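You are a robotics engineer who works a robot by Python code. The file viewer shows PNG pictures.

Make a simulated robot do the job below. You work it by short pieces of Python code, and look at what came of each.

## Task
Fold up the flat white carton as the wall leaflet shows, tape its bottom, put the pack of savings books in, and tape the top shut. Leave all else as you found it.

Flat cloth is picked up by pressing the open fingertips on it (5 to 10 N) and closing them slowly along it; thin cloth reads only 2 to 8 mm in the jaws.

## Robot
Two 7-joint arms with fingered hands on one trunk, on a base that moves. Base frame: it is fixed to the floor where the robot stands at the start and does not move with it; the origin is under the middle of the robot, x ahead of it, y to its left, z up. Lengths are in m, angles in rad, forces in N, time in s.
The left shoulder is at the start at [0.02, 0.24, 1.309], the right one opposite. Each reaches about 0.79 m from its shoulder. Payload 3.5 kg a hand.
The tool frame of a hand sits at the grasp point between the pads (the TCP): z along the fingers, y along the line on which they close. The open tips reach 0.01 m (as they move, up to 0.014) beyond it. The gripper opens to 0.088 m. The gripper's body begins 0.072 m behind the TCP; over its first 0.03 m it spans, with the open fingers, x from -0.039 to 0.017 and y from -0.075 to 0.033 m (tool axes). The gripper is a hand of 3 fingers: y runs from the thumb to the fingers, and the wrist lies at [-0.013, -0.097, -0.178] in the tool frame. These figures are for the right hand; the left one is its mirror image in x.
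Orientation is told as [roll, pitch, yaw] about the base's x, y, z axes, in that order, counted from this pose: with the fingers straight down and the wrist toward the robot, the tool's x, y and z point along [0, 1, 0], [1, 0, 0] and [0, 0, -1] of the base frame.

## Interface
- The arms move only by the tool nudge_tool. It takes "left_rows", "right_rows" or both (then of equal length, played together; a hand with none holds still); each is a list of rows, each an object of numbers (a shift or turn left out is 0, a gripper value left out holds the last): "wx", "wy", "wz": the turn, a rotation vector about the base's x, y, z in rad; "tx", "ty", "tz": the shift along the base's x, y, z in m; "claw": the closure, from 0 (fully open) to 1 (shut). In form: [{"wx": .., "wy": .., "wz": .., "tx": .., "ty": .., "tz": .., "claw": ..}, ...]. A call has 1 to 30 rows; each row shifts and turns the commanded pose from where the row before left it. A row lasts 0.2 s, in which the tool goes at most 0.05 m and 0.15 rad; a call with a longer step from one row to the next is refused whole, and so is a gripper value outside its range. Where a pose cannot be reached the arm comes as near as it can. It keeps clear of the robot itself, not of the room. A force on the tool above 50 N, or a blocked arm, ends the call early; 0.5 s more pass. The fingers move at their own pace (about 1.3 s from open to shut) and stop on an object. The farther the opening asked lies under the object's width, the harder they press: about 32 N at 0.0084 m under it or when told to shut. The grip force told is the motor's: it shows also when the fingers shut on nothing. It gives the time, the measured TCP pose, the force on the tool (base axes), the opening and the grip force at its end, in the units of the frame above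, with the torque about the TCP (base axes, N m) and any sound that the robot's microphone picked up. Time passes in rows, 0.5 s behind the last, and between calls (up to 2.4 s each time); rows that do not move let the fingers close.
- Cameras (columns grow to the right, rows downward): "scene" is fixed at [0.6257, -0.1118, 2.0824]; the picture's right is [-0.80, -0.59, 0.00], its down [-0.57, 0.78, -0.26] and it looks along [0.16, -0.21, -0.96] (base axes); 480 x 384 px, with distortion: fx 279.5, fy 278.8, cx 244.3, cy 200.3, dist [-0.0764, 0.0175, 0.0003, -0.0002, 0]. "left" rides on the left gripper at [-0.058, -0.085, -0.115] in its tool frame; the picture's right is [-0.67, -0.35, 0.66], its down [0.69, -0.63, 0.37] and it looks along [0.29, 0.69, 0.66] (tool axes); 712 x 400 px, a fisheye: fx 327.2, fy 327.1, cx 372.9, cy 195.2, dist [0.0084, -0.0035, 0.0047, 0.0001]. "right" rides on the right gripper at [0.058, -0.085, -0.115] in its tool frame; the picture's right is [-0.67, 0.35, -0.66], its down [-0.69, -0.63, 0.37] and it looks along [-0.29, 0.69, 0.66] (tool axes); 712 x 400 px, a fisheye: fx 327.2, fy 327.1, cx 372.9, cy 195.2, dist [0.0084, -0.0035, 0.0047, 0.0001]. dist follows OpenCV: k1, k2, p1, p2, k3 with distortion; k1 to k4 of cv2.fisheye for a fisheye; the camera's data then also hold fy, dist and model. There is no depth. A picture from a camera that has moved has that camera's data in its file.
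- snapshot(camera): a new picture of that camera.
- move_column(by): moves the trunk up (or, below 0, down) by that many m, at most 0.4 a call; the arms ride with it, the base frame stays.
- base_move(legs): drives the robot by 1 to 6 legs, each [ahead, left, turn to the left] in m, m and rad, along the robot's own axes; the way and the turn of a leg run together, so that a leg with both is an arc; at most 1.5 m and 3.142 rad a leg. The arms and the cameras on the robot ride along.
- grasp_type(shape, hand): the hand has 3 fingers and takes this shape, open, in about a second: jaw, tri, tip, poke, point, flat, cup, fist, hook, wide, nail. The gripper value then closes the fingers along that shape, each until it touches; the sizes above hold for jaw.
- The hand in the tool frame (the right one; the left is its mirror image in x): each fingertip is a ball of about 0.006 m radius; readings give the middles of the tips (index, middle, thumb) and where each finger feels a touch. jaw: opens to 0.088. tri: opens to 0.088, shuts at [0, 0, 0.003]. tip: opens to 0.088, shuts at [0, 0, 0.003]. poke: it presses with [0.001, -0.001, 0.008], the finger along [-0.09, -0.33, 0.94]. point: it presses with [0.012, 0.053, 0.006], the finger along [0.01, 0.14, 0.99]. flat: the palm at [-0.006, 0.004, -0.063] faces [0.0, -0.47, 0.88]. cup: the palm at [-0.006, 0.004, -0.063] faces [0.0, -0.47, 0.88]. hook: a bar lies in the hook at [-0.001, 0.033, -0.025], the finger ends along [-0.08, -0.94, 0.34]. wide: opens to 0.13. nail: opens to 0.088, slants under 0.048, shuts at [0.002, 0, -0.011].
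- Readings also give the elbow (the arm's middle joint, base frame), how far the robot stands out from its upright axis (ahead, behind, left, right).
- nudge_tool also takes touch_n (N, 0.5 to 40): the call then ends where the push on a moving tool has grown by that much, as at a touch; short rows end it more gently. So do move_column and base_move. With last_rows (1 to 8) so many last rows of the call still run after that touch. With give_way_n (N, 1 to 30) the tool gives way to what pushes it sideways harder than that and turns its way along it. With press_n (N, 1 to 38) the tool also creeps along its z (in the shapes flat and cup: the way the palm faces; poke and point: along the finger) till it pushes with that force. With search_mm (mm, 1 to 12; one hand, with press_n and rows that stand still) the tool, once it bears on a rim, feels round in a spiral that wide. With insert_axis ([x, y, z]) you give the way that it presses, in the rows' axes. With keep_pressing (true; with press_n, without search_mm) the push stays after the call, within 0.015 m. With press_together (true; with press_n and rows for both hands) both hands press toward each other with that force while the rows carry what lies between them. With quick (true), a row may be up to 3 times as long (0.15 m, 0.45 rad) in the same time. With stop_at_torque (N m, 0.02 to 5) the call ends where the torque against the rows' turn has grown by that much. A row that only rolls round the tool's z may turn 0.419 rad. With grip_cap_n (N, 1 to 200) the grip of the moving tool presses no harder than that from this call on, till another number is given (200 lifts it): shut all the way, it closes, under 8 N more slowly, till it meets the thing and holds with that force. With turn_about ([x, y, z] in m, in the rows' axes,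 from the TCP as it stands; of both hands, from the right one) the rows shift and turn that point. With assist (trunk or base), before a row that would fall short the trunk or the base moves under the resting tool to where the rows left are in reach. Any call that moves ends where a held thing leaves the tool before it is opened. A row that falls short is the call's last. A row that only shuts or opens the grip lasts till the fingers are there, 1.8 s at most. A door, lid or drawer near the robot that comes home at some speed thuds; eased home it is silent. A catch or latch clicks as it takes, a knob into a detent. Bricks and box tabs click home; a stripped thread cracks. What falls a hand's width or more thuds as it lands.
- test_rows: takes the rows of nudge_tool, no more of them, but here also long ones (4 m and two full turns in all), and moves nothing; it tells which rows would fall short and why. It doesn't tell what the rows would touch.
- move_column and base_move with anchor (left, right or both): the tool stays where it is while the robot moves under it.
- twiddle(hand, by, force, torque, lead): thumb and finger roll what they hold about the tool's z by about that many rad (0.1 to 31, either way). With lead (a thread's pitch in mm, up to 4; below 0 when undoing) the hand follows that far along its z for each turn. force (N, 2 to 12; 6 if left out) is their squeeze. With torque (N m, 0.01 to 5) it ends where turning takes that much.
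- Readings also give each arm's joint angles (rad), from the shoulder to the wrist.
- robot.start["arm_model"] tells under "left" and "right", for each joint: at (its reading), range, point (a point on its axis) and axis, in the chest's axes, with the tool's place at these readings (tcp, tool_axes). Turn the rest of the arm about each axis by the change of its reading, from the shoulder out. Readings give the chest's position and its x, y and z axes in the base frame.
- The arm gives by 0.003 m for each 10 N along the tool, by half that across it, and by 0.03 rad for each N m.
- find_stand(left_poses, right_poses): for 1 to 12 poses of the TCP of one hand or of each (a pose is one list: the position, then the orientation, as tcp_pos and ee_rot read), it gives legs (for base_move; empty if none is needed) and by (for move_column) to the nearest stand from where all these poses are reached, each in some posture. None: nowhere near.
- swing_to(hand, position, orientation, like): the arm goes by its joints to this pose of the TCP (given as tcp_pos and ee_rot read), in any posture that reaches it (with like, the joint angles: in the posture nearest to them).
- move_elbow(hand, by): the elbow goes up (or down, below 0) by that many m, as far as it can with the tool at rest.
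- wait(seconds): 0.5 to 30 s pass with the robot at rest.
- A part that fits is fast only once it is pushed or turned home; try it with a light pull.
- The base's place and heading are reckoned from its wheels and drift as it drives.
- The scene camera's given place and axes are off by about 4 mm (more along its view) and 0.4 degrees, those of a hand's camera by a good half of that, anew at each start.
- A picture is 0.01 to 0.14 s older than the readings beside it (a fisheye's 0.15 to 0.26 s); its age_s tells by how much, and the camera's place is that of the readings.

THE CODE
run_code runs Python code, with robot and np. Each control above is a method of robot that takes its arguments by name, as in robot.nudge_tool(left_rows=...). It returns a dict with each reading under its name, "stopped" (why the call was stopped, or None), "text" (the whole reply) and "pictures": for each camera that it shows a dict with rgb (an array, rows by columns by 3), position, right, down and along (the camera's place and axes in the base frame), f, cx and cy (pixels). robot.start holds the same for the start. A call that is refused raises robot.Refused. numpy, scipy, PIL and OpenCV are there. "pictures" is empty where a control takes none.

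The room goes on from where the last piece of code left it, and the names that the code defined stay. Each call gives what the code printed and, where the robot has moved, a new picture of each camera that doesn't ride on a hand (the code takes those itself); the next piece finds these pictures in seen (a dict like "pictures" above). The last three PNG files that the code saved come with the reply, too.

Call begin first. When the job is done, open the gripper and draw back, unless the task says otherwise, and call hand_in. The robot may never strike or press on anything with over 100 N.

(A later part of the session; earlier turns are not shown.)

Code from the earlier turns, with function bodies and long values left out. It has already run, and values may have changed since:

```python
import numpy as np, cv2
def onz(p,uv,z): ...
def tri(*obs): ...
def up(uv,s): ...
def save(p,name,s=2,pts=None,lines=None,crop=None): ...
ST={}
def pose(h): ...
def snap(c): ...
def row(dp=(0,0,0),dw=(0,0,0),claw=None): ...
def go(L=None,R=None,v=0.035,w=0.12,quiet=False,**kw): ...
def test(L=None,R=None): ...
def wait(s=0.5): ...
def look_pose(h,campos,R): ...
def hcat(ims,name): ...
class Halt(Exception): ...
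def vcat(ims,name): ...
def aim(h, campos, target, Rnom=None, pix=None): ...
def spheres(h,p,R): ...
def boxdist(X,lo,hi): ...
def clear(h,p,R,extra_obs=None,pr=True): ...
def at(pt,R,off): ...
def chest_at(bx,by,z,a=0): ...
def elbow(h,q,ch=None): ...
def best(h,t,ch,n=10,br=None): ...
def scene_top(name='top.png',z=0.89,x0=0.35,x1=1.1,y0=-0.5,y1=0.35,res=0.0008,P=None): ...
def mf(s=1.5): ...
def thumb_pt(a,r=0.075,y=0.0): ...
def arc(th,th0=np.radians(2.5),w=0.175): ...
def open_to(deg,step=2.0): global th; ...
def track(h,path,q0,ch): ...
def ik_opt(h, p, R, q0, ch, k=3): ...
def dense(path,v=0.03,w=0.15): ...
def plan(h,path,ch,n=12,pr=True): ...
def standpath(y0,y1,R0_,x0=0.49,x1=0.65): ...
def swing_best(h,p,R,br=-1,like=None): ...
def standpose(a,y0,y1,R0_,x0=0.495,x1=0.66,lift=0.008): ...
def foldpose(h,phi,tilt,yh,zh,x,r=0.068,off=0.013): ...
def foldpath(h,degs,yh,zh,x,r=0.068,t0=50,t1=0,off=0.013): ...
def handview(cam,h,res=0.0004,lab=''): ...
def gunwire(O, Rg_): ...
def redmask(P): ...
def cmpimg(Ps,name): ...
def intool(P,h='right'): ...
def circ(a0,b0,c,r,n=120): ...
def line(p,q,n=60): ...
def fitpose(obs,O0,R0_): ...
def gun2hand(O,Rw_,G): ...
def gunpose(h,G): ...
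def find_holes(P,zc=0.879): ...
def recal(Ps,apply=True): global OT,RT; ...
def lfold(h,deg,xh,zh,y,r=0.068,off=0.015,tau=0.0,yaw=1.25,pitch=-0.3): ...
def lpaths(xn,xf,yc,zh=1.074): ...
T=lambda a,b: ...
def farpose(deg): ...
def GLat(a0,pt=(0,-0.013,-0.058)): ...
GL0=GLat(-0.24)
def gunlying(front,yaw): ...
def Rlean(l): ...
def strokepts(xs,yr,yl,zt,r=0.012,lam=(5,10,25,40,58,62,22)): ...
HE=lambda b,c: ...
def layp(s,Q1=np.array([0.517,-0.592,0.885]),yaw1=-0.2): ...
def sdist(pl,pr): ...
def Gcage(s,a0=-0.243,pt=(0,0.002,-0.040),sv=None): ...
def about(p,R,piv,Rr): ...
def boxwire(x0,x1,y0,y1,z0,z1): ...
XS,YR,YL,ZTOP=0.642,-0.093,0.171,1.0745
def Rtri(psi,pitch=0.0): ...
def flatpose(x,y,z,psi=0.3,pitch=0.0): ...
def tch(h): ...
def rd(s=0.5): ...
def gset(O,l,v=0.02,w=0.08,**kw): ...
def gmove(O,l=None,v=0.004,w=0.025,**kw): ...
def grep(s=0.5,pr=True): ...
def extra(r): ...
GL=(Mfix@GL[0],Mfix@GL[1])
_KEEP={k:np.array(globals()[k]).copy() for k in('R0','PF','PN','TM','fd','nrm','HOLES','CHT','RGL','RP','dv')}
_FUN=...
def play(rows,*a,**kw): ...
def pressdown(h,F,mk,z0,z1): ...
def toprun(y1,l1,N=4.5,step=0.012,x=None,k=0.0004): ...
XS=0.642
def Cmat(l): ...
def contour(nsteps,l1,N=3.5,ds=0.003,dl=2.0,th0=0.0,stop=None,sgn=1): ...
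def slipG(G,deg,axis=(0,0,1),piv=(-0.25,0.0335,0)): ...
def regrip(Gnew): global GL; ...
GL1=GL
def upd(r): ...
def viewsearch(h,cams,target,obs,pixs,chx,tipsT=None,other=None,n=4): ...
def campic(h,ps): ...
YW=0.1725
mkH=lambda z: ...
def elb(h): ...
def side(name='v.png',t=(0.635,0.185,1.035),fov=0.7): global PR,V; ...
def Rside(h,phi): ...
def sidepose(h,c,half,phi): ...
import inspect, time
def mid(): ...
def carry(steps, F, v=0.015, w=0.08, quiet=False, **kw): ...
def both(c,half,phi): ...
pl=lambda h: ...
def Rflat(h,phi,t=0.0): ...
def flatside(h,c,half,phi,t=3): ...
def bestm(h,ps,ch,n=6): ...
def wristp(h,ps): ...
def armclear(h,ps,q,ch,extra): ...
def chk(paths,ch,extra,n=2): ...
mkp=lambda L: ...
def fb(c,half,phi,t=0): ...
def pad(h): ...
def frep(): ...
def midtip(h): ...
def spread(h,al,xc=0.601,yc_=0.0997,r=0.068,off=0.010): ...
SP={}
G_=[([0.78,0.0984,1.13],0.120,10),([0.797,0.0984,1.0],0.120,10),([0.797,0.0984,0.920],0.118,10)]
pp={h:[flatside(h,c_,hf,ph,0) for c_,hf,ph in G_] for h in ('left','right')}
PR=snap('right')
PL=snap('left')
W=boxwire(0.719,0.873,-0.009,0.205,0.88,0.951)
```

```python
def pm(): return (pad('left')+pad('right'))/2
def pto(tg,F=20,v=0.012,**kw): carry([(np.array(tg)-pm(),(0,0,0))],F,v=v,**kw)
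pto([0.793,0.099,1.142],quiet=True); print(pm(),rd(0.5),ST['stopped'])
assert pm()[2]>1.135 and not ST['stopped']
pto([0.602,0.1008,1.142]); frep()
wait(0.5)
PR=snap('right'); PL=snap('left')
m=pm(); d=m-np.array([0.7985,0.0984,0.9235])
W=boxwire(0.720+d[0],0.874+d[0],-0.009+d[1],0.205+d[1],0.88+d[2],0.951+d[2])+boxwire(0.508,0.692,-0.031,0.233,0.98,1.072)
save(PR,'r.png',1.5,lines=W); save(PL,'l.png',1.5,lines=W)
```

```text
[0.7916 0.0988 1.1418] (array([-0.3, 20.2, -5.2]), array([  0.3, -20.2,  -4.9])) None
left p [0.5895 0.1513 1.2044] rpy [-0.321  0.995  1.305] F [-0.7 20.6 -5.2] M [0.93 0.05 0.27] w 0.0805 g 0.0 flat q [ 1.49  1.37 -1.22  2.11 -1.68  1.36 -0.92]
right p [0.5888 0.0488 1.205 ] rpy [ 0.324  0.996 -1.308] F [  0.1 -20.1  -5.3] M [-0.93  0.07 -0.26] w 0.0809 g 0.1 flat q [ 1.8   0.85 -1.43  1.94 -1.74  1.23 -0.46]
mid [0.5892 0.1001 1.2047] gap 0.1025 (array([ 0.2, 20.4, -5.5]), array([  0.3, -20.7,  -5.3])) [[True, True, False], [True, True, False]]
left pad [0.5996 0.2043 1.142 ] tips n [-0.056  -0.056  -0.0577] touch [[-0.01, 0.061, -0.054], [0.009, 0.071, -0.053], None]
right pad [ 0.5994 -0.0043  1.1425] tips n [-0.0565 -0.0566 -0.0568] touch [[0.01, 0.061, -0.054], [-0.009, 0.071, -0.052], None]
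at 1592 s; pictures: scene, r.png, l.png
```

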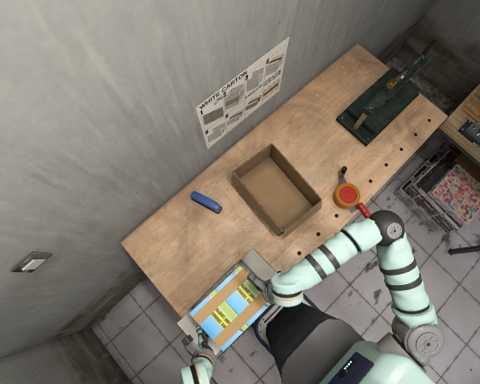

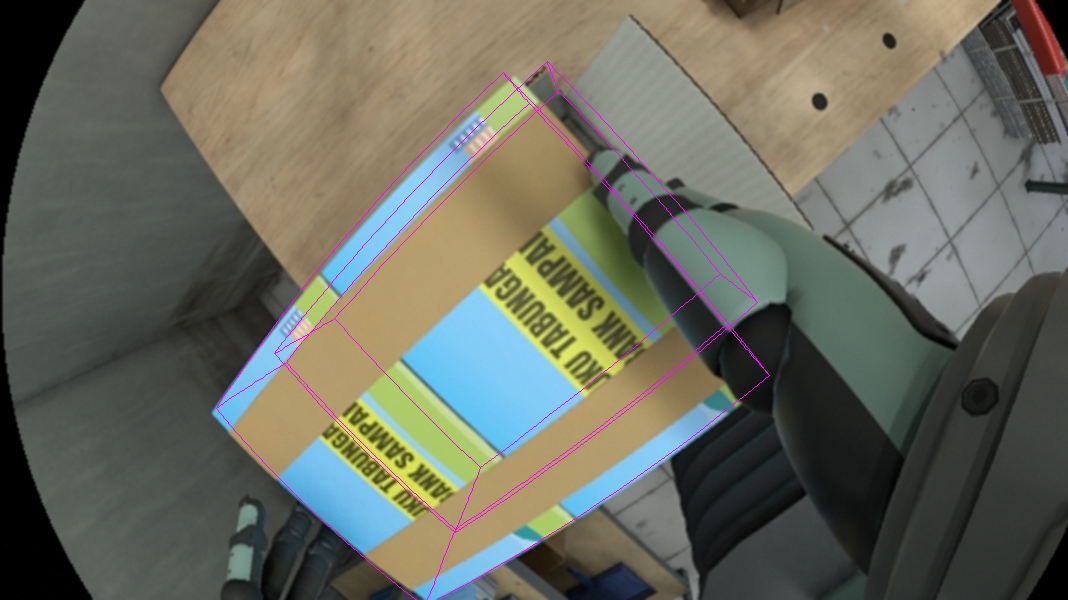

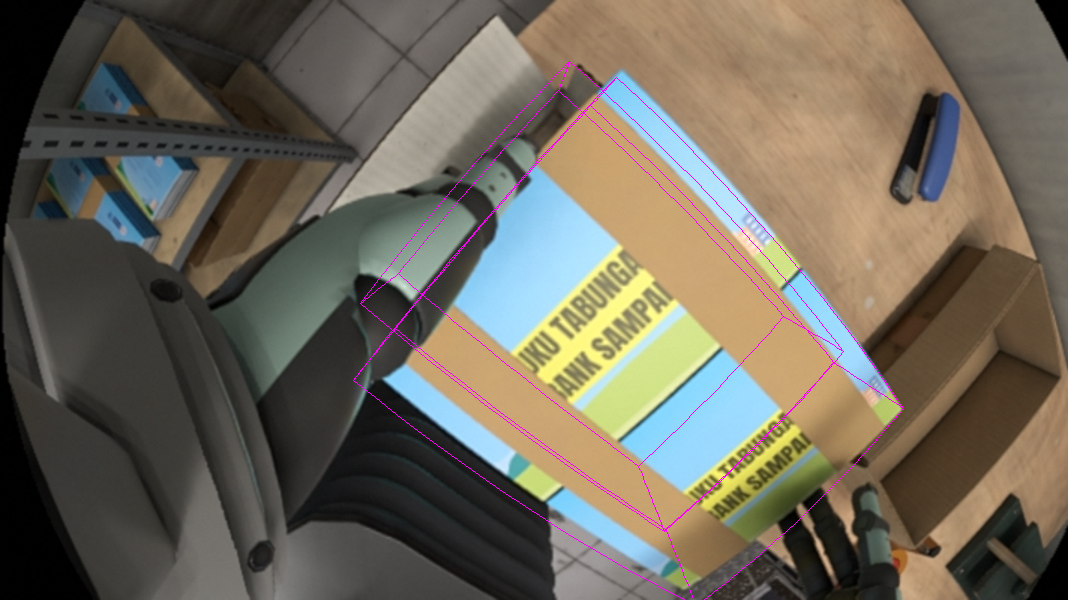

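```python
def down_to(z,xy,F=20,v=0.005):
    pto([xy[0],xy[1],z],F,v=v,quiet=True); f=rd(0.5); print(np.round(pm(),4),f,'sum',np.round(f[0]+f[1],1),ST['stopped']); return f[0]+f[1]
for z in (1.118,1.108,1.09,1.05,1.022,1.005):
    s=down_to(z,(0.602,0.1008))
    if s[2]>-8 or ST['stopped']: break
PR=snap('right'); PL=snap('left')
save(PR,'r.png',1.5); save(PL,'l.png',1.5)
```

```text
[0.6022 0.1007 1.1183] (array([-0.4, 19.9, -5.5]), array([ -0.1, -20.5,  -5. ])) sum [ -0.5  -0.6 -10.5] None
[0.6014 0.1012 1.1078] (array([-0.4, 19.8, -5.4]), array([ -0.1, -20.4,  -4.7])) sum [ -0.5  -0.6 -10.1] None
[0.6026 0.1003 1.0904] (array([-0.7, 20.2, -5.6]), array([  0.5, -19.7,  -5.1])) sum [ -0.2   0.5 -10.7] None
[0.6015 0.101  1.0496] (array([-0.8, 19.6, -5.4]), array([  0.1, -19.8,  -5.1])) sum [ -0.7  -0.2 -10.5] None
[0.6023 0.1012 1.0224] (array([-0.1, 20.1, -5.5]), array([  0.3, -20.5,  -5. ])) sum [  0.2  -0.4 -10.5] None
[0.6016 0.1    1.0038] (array([-0.1, 19.7, -5.6]), array([ -0.1, -19.2,  -4.9])) sum [ -0.2   0.5 -10.5] None
at 1604 s; pictures: scene, r.png, l.png
```

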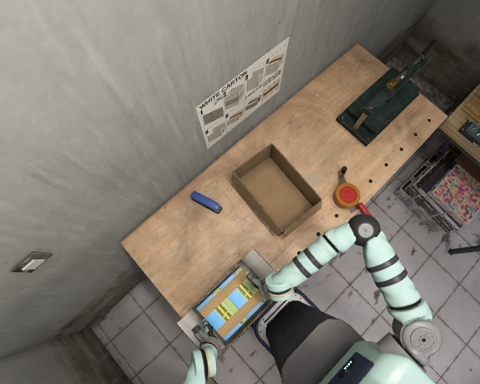

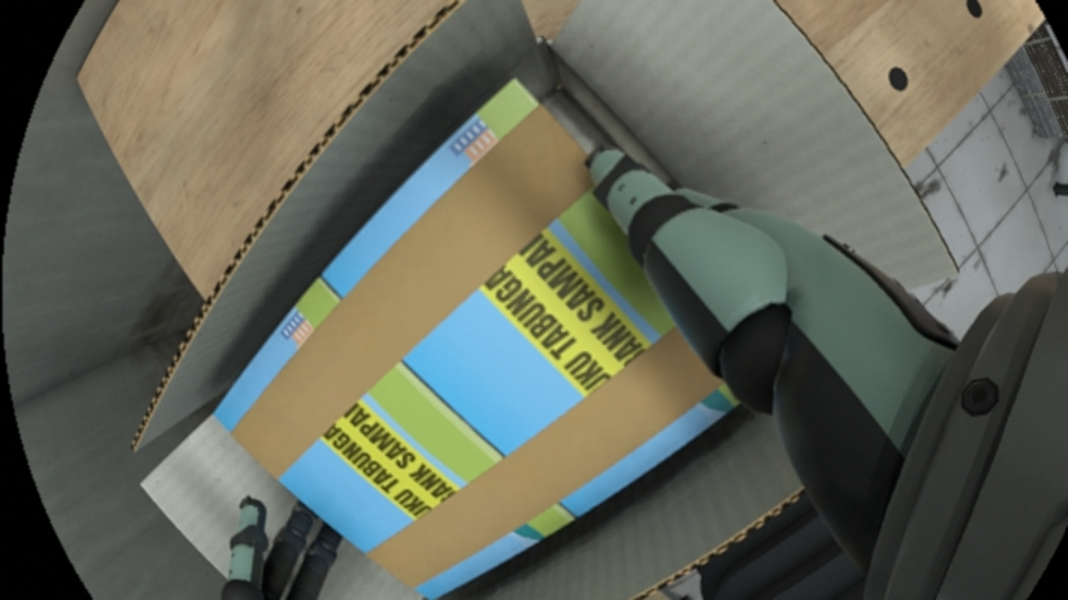

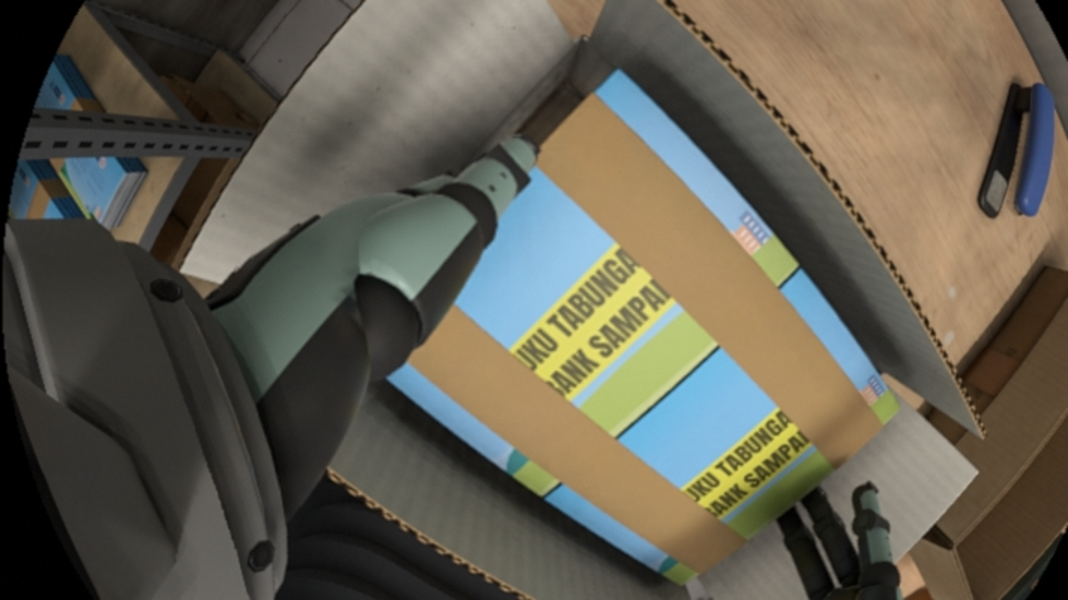

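```python
for z in (0.985,0.972,0.96,0.952,0.945,0.94,0.936,0.933,0.931,0.929,0.927):
    s=down_to(z,(0.602,0.1008),F=18,v=0.003)
    if s[2]>-2 or ST['stopped']: break
frep()
PR=snap('right'); PL=snap('left')
save(PR,'r.png',1.5); save(PL,'l.png',1.5)
```

```text
[0.6011 0.101  0.9848] (array([ 0.3, 18.5, -5.5]), array([  0.6, -18.5,  -4.9])) sum [  0.9   0.  -10.4] None
[0.6025 0.1011 0.972 ] (array([-0.1, 16.8, -5.6]), array([  0.2, -17.4,  -5.3])) sum [  0.1  -0.6 -10.9] None
[0.6026 0.1003 0.9596] (array([-0.1, 17.9, -5.3]), array([  0.2, -17.8,  -5.2])) sum [  0.1   0.1 -10.5] None
[0.6017 0.1011 0.9521] (array([-0.3, 18.5, -5.7]), array([  0.1, -18.4,  -4.6])) sum [ -0.2   0.1 -10.3] None
[0.6026 0.1022 0.9444] (array([-0. , 17.4, -4.6]), array([  0.4, -18. ,  -4. ])) sum [ 0.4 -0.6 -8.6] None
[0.6012 0.0992 0.9406] (array([ 0.1, 18.9, -4.7]), array([  0.4, -18.5,  -3.8])) sum [ 0.5  0.4 -8.5] None
[0.6026 0.1009 0.9358] (array([-0.1, 17.1, -4.8]), array([ -0.1, -18.3,  -3.6])) sum [-0.2 -1.2 -8.4] None
[0.6022 0.1013 0.9353] (array([ 0. , 16.4, -0.3]), array([  1.1, -18.1,   0.2])) sum [ 1.1 -1.7 -0.1] None
left pad [0.6021 0.2071 0.9347] tips n [-0.056  -0.0561 -0.0577] touch [[-0.01, 0.061, -0.052], [0.009, 0.071, -0.052], None]
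right pad [ 0.6023 -0.0044  0.936 ] tips n [-0.055  -0.0549 -0.0568] touch [[0.01, 0.061, -0.052], [-0.008, 0.071, -0.052], None]
at 1618 s; pictures: scene, r.png, l.png
```

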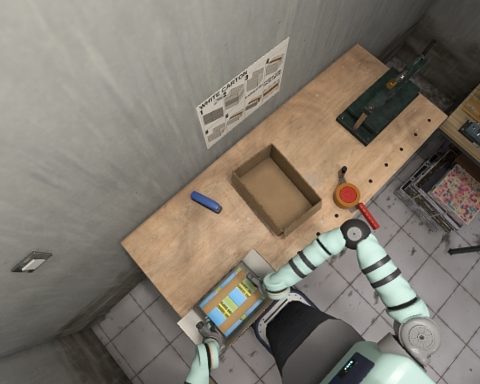

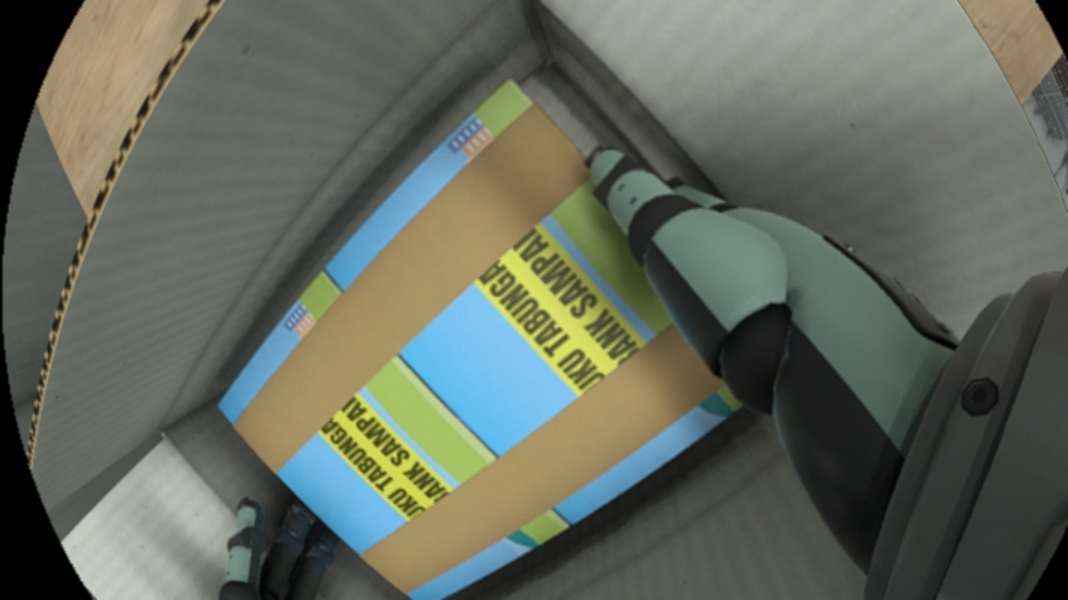

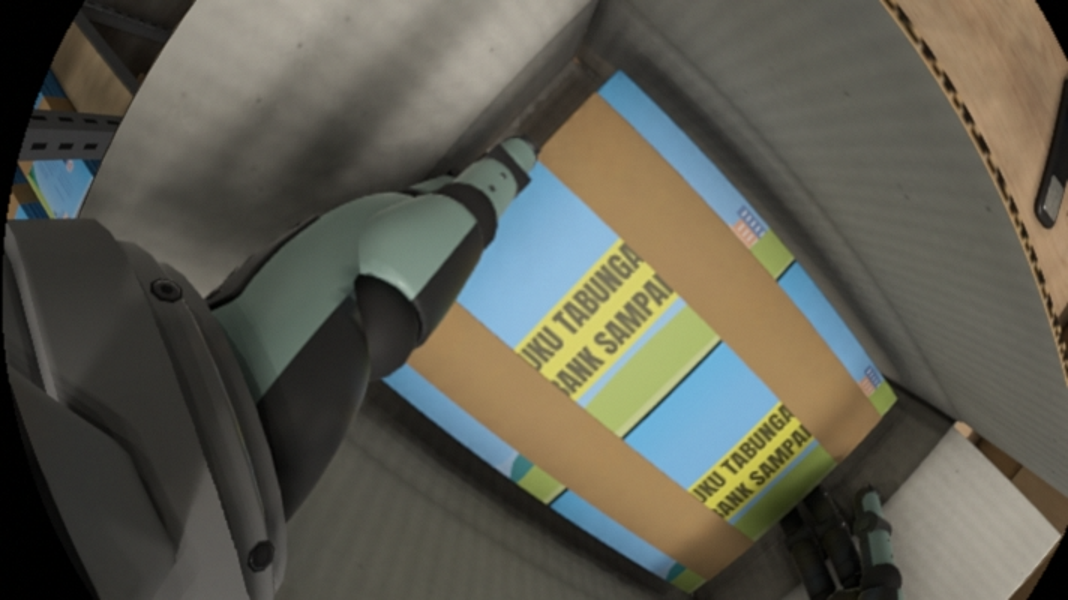

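```python
for F in (10,5,2):
    carry([((0,0,0),(0,0,0))]*5,F,quiet=True); wait(0.8); print(F,rd(0.5),np.round(pad('left'),4),np.round(pad('right'),4))
play({'left':[row((0,0.001,0))]*2,'right':[row((0,-0.001,0))]*2},quiet=True); wait(1.0); print(rd(0.5),np.round(pad('left'),4),np.round(pad('right'),4))
for k in range(3):
    play({'left':[row((0,0.0001,0.003))]*4,'right':[row((0,-0.0001,0.003))]*4},quiet=True,touch_n=5); print(rd(0.5),np.round(pm(),4))
go(**fb([0.602,0.1008,1.12],0.11,10),v=0.015,touch_n=4,quiet=True)
wait(0.5)
PR=snap('right'); PL=snap('left')
W=boxwire(0.508,0.692,-0.031,0.233,0.88,0.98)
save(PR,'r.png',1.5,lines=W); save(PL,'l.png',1.5,lines=W)
```

```text
10 (array([ 0.2,  7.9, -0.7]), array([ -0.1, -11.1,  -0.5])) [0.6024 0.2057 0.9344] [ 0.6007 -0.0052  0.9362]
5 (array([0.3, 5.7, 0.4]), array([ 0.2, -7.6,  0. ])) [0.602  0.2048 0.9346] [ 0.6012 -0.008   0.9341]
2 (array([-0.3,  7.3, -0.1]), array([-0. , -8.9, -1.2])) [0.6022 0.2058 0.9354] [ 0.6017 -0.005   0.9364]
(array([-0.1,  5.1, -0. ]), array([ 0.1, -5.6, -0.6])) [0.6027 0.2062 0.9337] [ 0.6008 -0.0041  0.9357]
(array([ 0.6,  4.4, -3. ]), array([ 0.2, -4.8, -1.5])) [0.6021 0.1009 0.9451]
(array([-0.1,  2. , -0.8]), array([ 0. , -2.5, -0.5])) [0.6018 0.1023 0.9591]
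(array([0.1, 0.2, 0. ]), array([0. , 0. , 0.4])) [0.6023 0.1006 0.9694]
at 1642 s; pictures: scene, r.png, l.png
```

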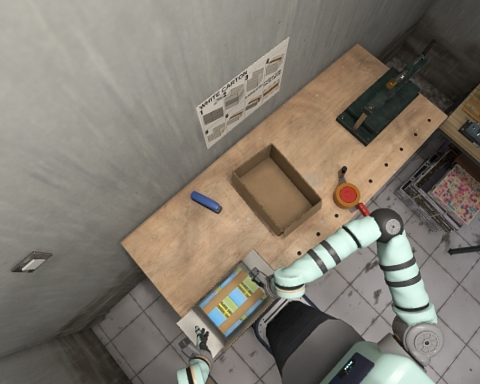

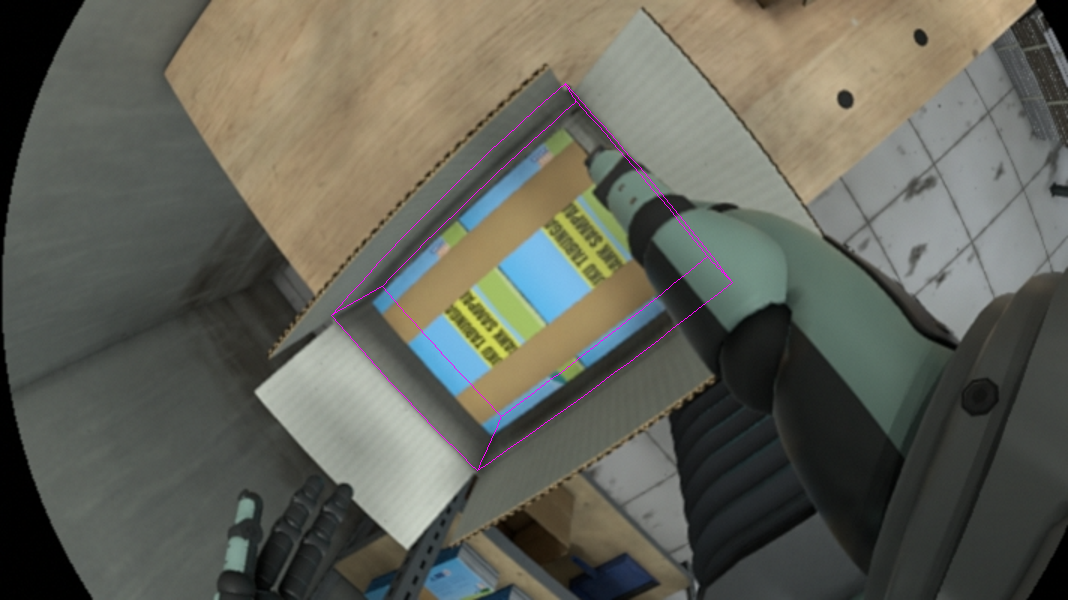

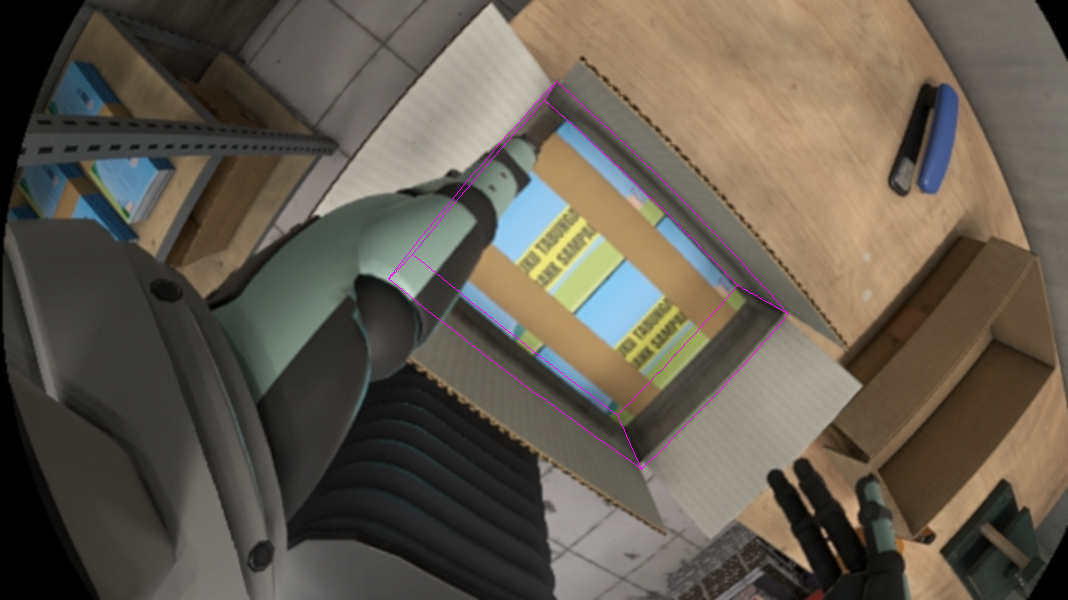

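```python
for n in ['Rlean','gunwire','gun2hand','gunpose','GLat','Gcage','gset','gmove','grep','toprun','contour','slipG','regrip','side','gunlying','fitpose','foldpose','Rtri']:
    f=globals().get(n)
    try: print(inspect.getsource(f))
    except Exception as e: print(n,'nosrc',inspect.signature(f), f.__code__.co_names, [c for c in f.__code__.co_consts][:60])
for n in ['ROLLTOP','ROLLBOT','GL','GC','RGL','RP','XS','GUNPARK2']:
    print(n,globals().get(n))
print(np.round(Rlean(0),3)); print(np.round(Rlean(90),3))
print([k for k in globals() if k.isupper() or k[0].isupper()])
```

```text
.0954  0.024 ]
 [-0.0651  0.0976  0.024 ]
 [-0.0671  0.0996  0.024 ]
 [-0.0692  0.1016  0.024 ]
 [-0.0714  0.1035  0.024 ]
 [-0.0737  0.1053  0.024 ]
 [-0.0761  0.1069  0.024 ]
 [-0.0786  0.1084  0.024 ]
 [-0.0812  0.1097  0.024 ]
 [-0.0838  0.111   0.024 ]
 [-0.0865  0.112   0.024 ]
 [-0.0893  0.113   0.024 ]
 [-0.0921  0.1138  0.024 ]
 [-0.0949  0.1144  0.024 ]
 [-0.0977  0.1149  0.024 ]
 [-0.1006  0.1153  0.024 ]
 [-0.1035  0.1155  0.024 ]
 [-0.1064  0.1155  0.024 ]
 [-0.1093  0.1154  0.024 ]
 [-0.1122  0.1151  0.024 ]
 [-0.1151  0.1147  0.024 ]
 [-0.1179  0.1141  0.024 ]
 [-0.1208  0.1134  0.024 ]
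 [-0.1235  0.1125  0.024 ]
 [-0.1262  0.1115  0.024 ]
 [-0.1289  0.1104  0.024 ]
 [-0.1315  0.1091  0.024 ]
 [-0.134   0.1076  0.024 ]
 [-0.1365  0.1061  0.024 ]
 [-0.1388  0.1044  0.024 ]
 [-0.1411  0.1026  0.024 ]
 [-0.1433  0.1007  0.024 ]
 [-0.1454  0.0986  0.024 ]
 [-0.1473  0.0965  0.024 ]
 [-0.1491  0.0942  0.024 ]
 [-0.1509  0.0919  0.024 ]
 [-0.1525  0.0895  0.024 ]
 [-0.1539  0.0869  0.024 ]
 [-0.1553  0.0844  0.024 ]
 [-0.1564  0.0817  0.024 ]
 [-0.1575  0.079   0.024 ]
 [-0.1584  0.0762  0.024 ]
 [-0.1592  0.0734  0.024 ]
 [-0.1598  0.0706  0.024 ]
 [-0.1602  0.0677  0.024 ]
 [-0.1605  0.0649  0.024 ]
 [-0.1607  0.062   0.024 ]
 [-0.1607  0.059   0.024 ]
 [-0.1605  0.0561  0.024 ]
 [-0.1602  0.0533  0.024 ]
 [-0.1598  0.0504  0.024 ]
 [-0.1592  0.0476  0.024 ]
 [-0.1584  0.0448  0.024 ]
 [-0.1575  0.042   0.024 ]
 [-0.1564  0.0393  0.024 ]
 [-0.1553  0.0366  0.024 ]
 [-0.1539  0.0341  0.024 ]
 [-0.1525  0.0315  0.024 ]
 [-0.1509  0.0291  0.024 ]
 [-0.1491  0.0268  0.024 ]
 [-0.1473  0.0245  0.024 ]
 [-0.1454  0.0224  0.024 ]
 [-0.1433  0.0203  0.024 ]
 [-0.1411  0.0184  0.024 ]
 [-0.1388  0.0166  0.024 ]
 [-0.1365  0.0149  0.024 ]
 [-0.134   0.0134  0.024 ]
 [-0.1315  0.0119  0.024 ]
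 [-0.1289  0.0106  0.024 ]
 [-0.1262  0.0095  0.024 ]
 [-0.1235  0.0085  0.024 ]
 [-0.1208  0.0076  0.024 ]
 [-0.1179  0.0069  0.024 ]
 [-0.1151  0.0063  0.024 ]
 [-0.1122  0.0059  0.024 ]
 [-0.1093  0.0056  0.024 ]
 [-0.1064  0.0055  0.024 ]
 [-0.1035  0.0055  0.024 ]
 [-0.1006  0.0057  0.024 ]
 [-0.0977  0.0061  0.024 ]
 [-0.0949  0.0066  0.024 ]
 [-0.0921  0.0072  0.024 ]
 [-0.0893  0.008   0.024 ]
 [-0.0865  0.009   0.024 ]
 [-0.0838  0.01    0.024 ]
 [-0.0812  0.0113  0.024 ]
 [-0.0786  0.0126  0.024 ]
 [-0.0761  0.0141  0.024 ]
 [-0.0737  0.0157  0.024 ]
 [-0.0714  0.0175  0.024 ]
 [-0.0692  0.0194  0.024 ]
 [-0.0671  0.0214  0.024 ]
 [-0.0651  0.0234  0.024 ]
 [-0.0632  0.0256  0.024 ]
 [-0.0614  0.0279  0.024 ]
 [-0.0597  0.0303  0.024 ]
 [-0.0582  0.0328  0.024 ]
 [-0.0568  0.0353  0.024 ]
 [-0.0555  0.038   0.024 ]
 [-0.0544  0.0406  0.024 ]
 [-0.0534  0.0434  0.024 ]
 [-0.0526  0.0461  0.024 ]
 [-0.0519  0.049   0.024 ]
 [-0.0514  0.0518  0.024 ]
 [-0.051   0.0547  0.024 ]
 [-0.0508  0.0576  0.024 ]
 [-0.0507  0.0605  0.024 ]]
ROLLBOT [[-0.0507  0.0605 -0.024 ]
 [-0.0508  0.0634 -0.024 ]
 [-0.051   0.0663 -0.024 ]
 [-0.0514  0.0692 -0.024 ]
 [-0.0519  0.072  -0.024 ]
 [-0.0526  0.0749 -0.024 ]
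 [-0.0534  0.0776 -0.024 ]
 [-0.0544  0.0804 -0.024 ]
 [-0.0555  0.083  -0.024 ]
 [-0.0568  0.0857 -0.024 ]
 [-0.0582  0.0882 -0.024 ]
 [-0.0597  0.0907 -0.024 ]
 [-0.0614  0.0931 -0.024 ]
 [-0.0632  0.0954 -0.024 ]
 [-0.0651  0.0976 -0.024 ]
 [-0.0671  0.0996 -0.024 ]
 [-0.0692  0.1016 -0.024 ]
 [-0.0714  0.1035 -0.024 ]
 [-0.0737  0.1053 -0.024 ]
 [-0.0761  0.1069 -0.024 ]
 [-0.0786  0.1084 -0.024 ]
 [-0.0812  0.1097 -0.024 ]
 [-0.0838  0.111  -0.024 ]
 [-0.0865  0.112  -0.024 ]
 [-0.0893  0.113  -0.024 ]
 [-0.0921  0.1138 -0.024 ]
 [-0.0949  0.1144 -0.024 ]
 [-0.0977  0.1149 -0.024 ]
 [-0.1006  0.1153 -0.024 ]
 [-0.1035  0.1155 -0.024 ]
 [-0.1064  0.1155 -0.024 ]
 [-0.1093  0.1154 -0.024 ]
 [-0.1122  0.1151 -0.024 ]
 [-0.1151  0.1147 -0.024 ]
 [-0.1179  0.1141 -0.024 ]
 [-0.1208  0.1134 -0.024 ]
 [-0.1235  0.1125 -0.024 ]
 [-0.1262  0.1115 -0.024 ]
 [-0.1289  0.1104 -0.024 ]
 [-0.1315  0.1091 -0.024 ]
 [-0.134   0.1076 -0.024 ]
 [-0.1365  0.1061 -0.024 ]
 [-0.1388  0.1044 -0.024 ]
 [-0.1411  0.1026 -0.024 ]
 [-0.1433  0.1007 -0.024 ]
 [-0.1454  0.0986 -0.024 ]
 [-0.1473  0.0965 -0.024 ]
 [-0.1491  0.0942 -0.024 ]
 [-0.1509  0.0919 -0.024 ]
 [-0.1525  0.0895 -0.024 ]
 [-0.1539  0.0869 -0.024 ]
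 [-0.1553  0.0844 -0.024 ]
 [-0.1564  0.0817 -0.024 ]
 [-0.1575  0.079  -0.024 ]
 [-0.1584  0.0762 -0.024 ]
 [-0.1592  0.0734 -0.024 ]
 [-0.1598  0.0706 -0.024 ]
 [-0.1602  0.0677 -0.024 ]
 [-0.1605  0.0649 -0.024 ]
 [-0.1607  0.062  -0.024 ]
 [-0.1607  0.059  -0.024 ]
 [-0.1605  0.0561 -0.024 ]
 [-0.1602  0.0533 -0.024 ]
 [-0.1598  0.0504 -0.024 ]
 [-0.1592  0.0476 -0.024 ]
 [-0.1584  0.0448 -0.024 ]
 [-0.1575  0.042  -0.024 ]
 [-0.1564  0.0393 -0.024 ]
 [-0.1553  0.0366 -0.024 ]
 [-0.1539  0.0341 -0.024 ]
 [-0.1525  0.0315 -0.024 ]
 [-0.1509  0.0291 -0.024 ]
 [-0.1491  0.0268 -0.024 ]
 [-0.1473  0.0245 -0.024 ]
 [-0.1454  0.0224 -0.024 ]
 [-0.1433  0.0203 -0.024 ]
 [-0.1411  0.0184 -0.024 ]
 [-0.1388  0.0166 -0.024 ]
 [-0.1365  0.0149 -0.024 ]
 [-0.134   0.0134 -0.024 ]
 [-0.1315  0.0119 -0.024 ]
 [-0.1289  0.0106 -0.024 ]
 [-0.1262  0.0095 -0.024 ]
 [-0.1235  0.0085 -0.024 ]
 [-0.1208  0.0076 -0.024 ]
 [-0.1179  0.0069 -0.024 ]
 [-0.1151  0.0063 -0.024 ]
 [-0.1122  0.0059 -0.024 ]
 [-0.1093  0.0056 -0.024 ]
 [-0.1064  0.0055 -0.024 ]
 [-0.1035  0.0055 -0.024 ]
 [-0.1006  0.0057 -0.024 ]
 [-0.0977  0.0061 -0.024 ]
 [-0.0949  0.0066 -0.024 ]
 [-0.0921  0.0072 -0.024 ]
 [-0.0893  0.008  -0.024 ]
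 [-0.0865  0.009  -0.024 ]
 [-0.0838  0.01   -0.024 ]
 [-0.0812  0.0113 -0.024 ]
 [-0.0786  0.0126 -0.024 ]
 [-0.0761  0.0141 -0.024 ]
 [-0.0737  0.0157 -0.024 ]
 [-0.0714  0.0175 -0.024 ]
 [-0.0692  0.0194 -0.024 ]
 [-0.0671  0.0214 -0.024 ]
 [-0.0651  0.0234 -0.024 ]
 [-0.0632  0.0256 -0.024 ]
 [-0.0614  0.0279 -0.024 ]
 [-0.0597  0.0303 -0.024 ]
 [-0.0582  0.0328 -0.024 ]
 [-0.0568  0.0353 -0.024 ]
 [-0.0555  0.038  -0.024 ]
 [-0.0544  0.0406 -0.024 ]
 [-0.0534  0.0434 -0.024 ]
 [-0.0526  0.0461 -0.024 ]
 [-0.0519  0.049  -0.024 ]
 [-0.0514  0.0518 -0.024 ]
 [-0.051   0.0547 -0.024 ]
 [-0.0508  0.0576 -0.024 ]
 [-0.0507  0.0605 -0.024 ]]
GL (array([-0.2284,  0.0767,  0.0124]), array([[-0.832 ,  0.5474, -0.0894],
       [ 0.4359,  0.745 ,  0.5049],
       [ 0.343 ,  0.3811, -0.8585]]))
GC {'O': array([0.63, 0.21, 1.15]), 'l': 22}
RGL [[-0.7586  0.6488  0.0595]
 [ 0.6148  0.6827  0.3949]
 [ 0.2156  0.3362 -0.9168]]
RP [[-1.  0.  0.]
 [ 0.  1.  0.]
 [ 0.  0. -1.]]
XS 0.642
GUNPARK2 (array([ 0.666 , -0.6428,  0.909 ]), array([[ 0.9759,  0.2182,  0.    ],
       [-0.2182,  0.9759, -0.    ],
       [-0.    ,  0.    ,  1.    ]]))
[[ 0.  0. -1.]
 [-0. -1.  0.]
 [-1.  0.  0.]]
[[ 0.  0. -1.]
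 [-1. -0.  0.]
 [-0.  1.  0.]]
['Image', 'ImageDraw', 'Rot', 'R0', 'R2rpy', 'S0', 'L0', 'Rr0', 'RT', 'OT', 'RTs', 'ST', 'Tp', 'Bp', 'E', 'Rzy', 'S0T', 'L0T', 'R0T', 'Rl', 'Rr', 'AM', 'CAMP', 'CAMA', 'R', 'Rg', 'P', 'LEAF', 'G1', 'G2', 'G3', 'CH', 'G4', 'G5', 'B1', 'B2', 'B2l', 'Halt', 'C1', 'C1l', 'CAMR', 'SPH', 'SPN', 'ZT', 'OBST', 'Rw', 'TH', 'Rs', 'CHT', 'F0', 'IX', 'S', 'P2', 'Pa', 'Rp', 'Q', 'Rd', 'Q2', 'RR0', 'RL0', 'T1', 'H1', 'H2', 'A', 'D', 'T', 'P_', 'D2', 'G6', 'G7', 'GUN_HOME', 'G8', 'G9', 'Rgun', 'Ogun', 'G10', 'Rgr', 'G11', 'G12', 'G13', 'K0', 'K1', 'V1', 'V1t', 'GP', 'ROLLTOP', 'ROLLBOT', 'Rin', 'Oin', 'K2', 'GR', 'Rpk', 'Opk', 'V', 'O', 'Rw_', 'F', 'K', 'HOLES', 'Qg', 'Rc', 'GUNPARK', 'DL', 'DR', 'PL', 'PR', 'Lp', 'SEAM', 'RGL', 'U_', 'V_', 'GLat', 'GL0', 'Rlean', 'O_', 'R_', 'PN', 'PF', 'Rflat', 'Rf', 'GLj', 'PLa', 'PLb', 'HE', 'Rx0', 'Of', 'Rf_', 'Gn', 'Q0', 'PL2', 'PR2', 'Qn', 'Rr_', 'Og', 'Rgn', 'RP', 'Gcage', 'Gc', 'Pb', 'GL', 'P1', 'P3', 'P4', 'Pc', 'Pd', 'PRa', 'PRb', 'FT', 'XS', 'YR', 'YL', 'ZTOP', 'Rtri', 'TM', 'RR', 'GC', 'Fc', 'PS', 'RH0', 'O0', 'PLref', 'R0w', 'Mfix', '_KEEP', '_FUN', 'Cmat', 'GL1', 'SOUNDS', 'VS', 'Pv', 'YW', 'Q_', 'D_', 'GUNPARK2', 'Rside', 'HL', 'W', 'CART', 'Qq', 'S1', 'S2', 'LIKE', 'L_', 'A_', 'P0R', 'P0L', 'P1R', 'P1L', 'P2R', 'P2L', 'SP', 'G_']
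at 1642 s; pictures: none, as the robot has not moved
```

```python
print(Rtri(0.3,0.0)); print(list(_KEEP),list(_FUN)); print(XS,YR,YL,ZTOP,YW)
```

```text
[[-0.2936  0.8214  0.489 ]
 [ 0.9545  0.2797  0.1033]
 [-0.0519  0.4971 -0.8662]]
['R0', 'PF', 'PN', 'TM', 'fd', 'nrm', 'HOLES', 'CHT', 'RGL', 'RP', 'dv'] ['proj', 'ray', 'tri', 'up', 'save', 'top', 'pose', 'force', 'snap', 'E', 'rx', 'ry', 'rz', 'show', 'row', 'go', 'test', 'rel', 'shape', 'wait', 'tips', 'fk', 'ik', 'aim', 'clear', 'at', 'plan']
0.642 -0.093 0.171 1.0745 0.1725
at 1642 s; pictures: none, as the robot has not moved
```

```python
GLa=slipG(GL,10); GLb=GL
print(GLa[0],GL1[0],GL0[0])
def tapepath(xs,yr,yl,zt,G):
    K_=[((xs,yr-0.03,zt-0.05),3),((xs,yr-0.012,zt-0.05),3),((xs,yr-0.01,zt+0.008),8),((xs,yr+0.07,zt+0.012),22),((xs,yl,zt+0.012),45),((xs,yl+0.012,zt-0.005),92),((xs,yl+0.005,zt-0.06),92),((xs,yl+0.012,zt-0.04),60),((xs,yl+0.014,zt-0.04),30)]
    return [gun2hand(O_,Rlean(l_),G) for O_,l_ in K_]
t0=time.time()
for yc_ in (0.10,0.065):
  for bx,by,ba,z in [(0.16,0.015,-0.13,1.2),(0.16,0.015,0,1.2),(0.12,0.02,0,1.2),(0.12,0.02,0,1.12),(0.08,0.02,0,1.2),(0.14,0.03,0.1,1.2),(0.14,0.03,0.0,1.27)]:
    ch=chest_at(bx,by,z,ba); out=[]
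    for G_ in (GLa,GLb):
        path=tapepath(0.605,yc_-0.133,yc_+0.133,0.986,G_); res=plan('left',path,ch,n=10,pr=False); D=dense(path)
        out.append([(round(float(m),2),int(np.sign(Qq[0][5])),min(armclear('left',p,q,ch,{}) for p,q in zip(D,Qq))) for m,Qq in res[:2]])
    print(yc_,(bx,by,ba,z),out)
print(time.time()-t0)
print([ (np.round(wristp('left',p),2).tolist(),clear('left',*p,pr=False)[:2]) for p in tapepath(0.605,-0.033,0.233,0.986,GLb)])
```

```text
[-0.2061  0.1103  0.0298] [-0.2113  0.1125  0.0317] [-0.2038  0.1117 -0.0175]
0.1 (0.16, 0.015, -0.13, 1.2) [[(0.34, 1, (0.015, 'shelf'))], [(0.32, 1, (0.024, 'shelf'))]]
0.1 (0.16, 0.015, 0, 1.2) [[(0.19, 1, (0.009, 'shelf')), (0.12, 1, (0.009, 'shelf'))], [(0.14, 1, (0.014, 'shelf'))]]
0.1 (0.12, 0.02, 0, 1.2) [[], []]
0.1 (0.12, 0.02, 0, 1.12) [[(0.62, 1, (0.008, 'shelf')), (0.23, 1, (0.008, 'shelf'))], [(0.59, 1, (0.013, 'shelf')), (0.33, 1, (0.014, 'shelf'))]]
0.1 (0.08, 0.02, 0, 1.2) [[], []]
0.1 (0.14, 0.03, 0.1, 1.2) [[], []]
0.1 (0.14, 0.03, 0.0, 1.27) [[], []]
0.065 (0.16, 0.015, -0.13, 1.2) [[(0.33, 1, (0.03, 'shelf'))], [(0.32, 1, (0.035, 'shelf'))]]
0.065 (0.16, 0.015, 0, 1.2) [[(0.44, 1, (0.025, 'shelf')), (0.37, 1, (0.024, 'shelf'))], [(0.42, 1, (0.03, 'shelf'))]]
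0.065 (0.12, 0.02, 0, 1.2) [[], []]
0.065 (0.12, 0.02, 0, 1.12) [[(0.6, 1, (0.022, 'shelf')), (0.22, 1, (0.022, 'shelf'))], [(0.57, 1, (0.029, 'shelf')), (0.31, 1, (0.029, 'shelf'))]]
0.065 (0.08, 0.02, 0, 1.2) [[], []]
0.065 (0.14, 0.03, 0.1, 1.2) [[(0.29, 1, (0.018, 'shelf')), (0.29, 1, (0.019, 'shelf'))], [(0.16, 1, (0.023, 'shelf')), (0.16, 1, (0.024, 'shelf'))]]
0.065 (0.14, 0.03, 0.0, 1.27) [[], []]
58.51002264022827
[([0.55, 0.02, 1.27], (0.185, 'brown')), ([0.55, 0.04, 1.27], (0.195, 'brown')), ([0.55, 0.07, 1.32], (0.257, 'brown')), ([0.55, 0.23, 1.29], (0.301, 'table')), ([0.55, 0.52, 1.19], (0.133, 'shelf')), ([0.55, 0.58, 0.9], (0.115, 'shelf')), ([0.55, 0.58, 0.84], (0.116, 'shelf')), ([0.55, 0.58, 1.06], (0.116, 'shelf')), ([0.55, 0.48, 1.21], (0.158, 'shelf'))]
at 1642 s; pictures: none, as the robot has not moved
```

```python
def sfold(h,al,xc=0.600,yc_=0.1008,r=0.068,off=0.0095,zh=0.980):
    s=1 if h=='right' else -1; a=np.radians(al)   # s: inward
    pt=np.array([xc-0.003,yc_-s*0.1315,zh])+r*np.array([0,s*np.sin(a),np.cos(a)])+off*np.array([0,-s*np.cos(a),np.sin(a)])
    return at(pt,Rflat(h,12,np.interp(al,[-55,-10,30,100],[48,20,5,0])),midtip(h))
SF={}
for h in ('left','right'):
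    s=1 if h=='right' else -1
    p0=sfold(h,-52); SF[h]=[(p0[0]+[0,-s*0.03,0.09],p0[1]),(p0[0]+[0,-s*0.03,0.01],p0[1]),p0]+[sfold(h,a) for a in (-45,-30,-15,0,15,30,45,60,75,90,98)]
chk({h:[pose(h)]+SF[h] for h in SF},None,{},2)
test(L=SF['left'],R=SF['right'])
print([np.round(p[0]+p[1]@midtip('right'),3).tolist() for p in SF['right']])
```

```text
left 0.39 [ 0.84  1.04 -0.42  2.09 -2.21  1.95 -1.17] [ 1.24  1.15 -1.41  2.09 -2.03  0.96 -0.63] (0.021, 'shelf') (0.144, 'shelf', 'wrist') [0.42 0.47 1.29]
left 0.39 [ 1.1   1.3  -0.82  2.1  -1.85  1.5  -1.  ] [ 1.25  1.15 -1.43  2.09 -2.02  0.95 -0.63] (0.02, 'shelf') (0.144, 'shelf', 'wrist') [0.42 0.47 1.3 ]
right 0.44 [ 1.27  0.7  -0.88  1.95 -2.26  1.73 -0.71] [ 1.57  0.61 -1.64  1.84 -2.09  0.89 -0.18] (0.086, 'brown') (0.053, 'brown', 'knuckle') [ 0.5  -0.28  1.32]
right 0.44 [ 1.65  0.87 -1.36  1.96 -1.83  1.21 -0.49] [ 1.59  0.6  -1.66  1.84 -2.08  0.87 -0.16] (0.086, 'brown') (0.053, 'brown', 'knuckle') [ 0.5  -0.28  1.32]
TEST 16 every row is in reach
left fingertips at the last pose, as now bent (base frame): [[0.656, -0.002, 0.993], [0.639, 0.002, 0.979], [0.671, -0.004, 1.035]]
right fingertips at the last pose, as now bent (base frame): [[0.624, -0.119, 0.993], [0.608, -0.121, 0.98], [0.639, -0.129, 1.036]]
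[[0.597, -0.12, 1.104], [0.597, -0.12, 1.024], [0.597, -0.09, 1.014], [0.597, -0.086, 1.021], [0.597, -0.073, 1.034], [0.597, -0.057, 1.043], [0.597, -0.04, 1.048], [0.597, -0.022, 1.048], [0.597, -0.005, 1.044], [0.597, 0.011, 1.035], [0.597, 0.023, 1.022], [0.597, 0.033, 1.007], [0.597, 0.037, 0.989], [0.597, 0.038, 0.98]]
at 1642 s; pictures: scene
```

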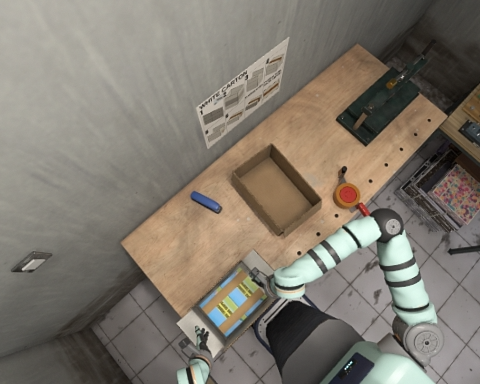

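```python
print(onz(PL,up((333,147),1.5),0.0))
go(L=SF['left'][:1],R=SF['right'][:1],v=0.02,w=0.08,touch_n=4,quiet=True); print(elb('left'))
if elb('left')[1]<0.545:
    go(L=SF['left'][1:3],R=SF['right'][1:3],v=0.01,touch_n=4,quiet=True); print(elb('left'),rd(0.5))
PR=snap('right'); PL=snap('left')
save(PR,'r.png',1.5); save(PL,'l.png',1.5)
```

```text
[0.3651 0.6257 0.    ]
[0.291 0.545 1.306]
at 1650 s; pictures: scene, r.png, l.png
```

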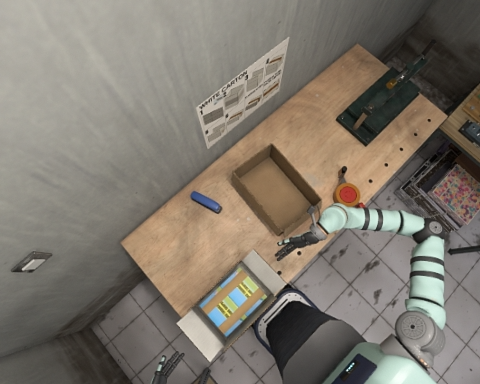

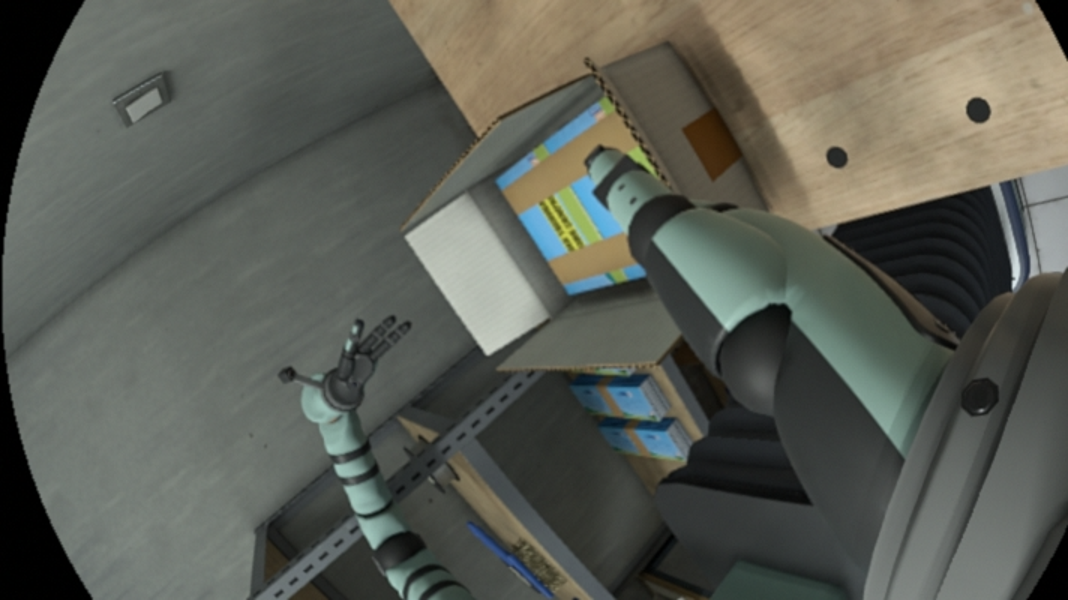

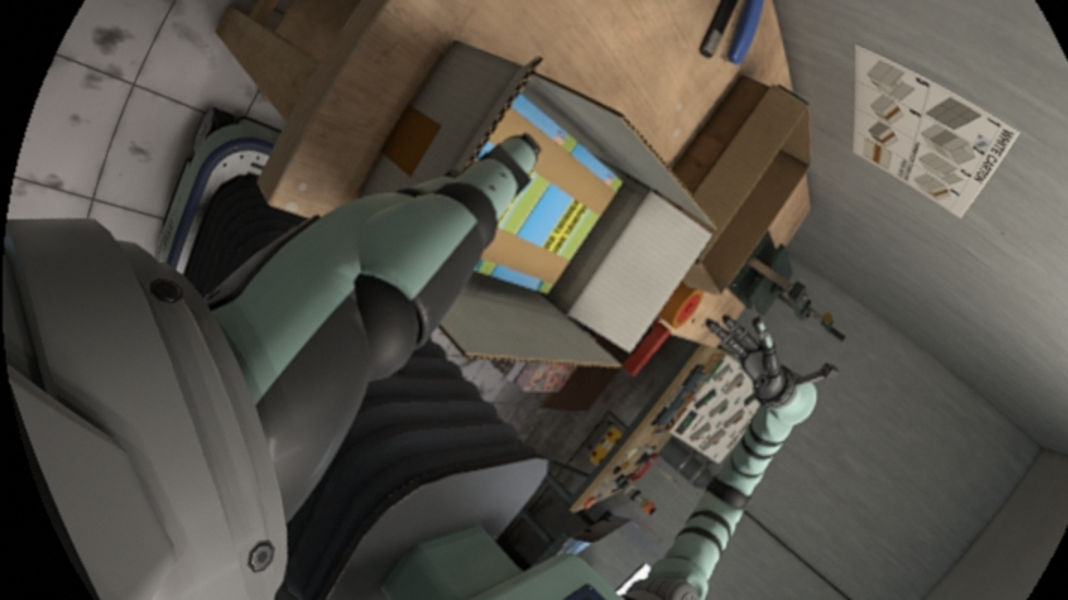

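```python
upd(robot.move_elbow(hand='left',by=-0.08)); print(elb('left'))
go(L=SF['left'][1:3],R=SF['right'][1:3],v=0.01,touch_n=4,quiet=True); print(elb('left'),rd(0.5))
go(L=SF['left'][3:7],R=SF['right'][3:7],v=0.005,w=0.06,touch_n=7,quiet=True); print(elb('left'),rd(0.5))
go(L=SF['left'][7:10],R=SF['right'][7:10],v=0.005,w=0.06,touch_n=7,quiet=True); print(elb('left'),rd(0.5))
PR=snap('right'); PL=snap('left')
save(PR,'r.png',1.5); save(PL,'l.png',1.5)
```

```text
[0.276 0.538 1.232]
[0.284 0.52  1.184] (array([ 0.2,  0.1, -0. ]), array([0.1, 0.3, 0. ]))
[0.313 0.528 1.25 ] (array([-0.,  2.,  0.]), array([ 0.1, -1.5, -1.1]))
[0.374 0.495 1.246] (array([-0.8,  3.5,  1.2]), array([ 0.1, -3.2,  1.6]))
at 1667 s; pictures: scene, r.png, l.png
```

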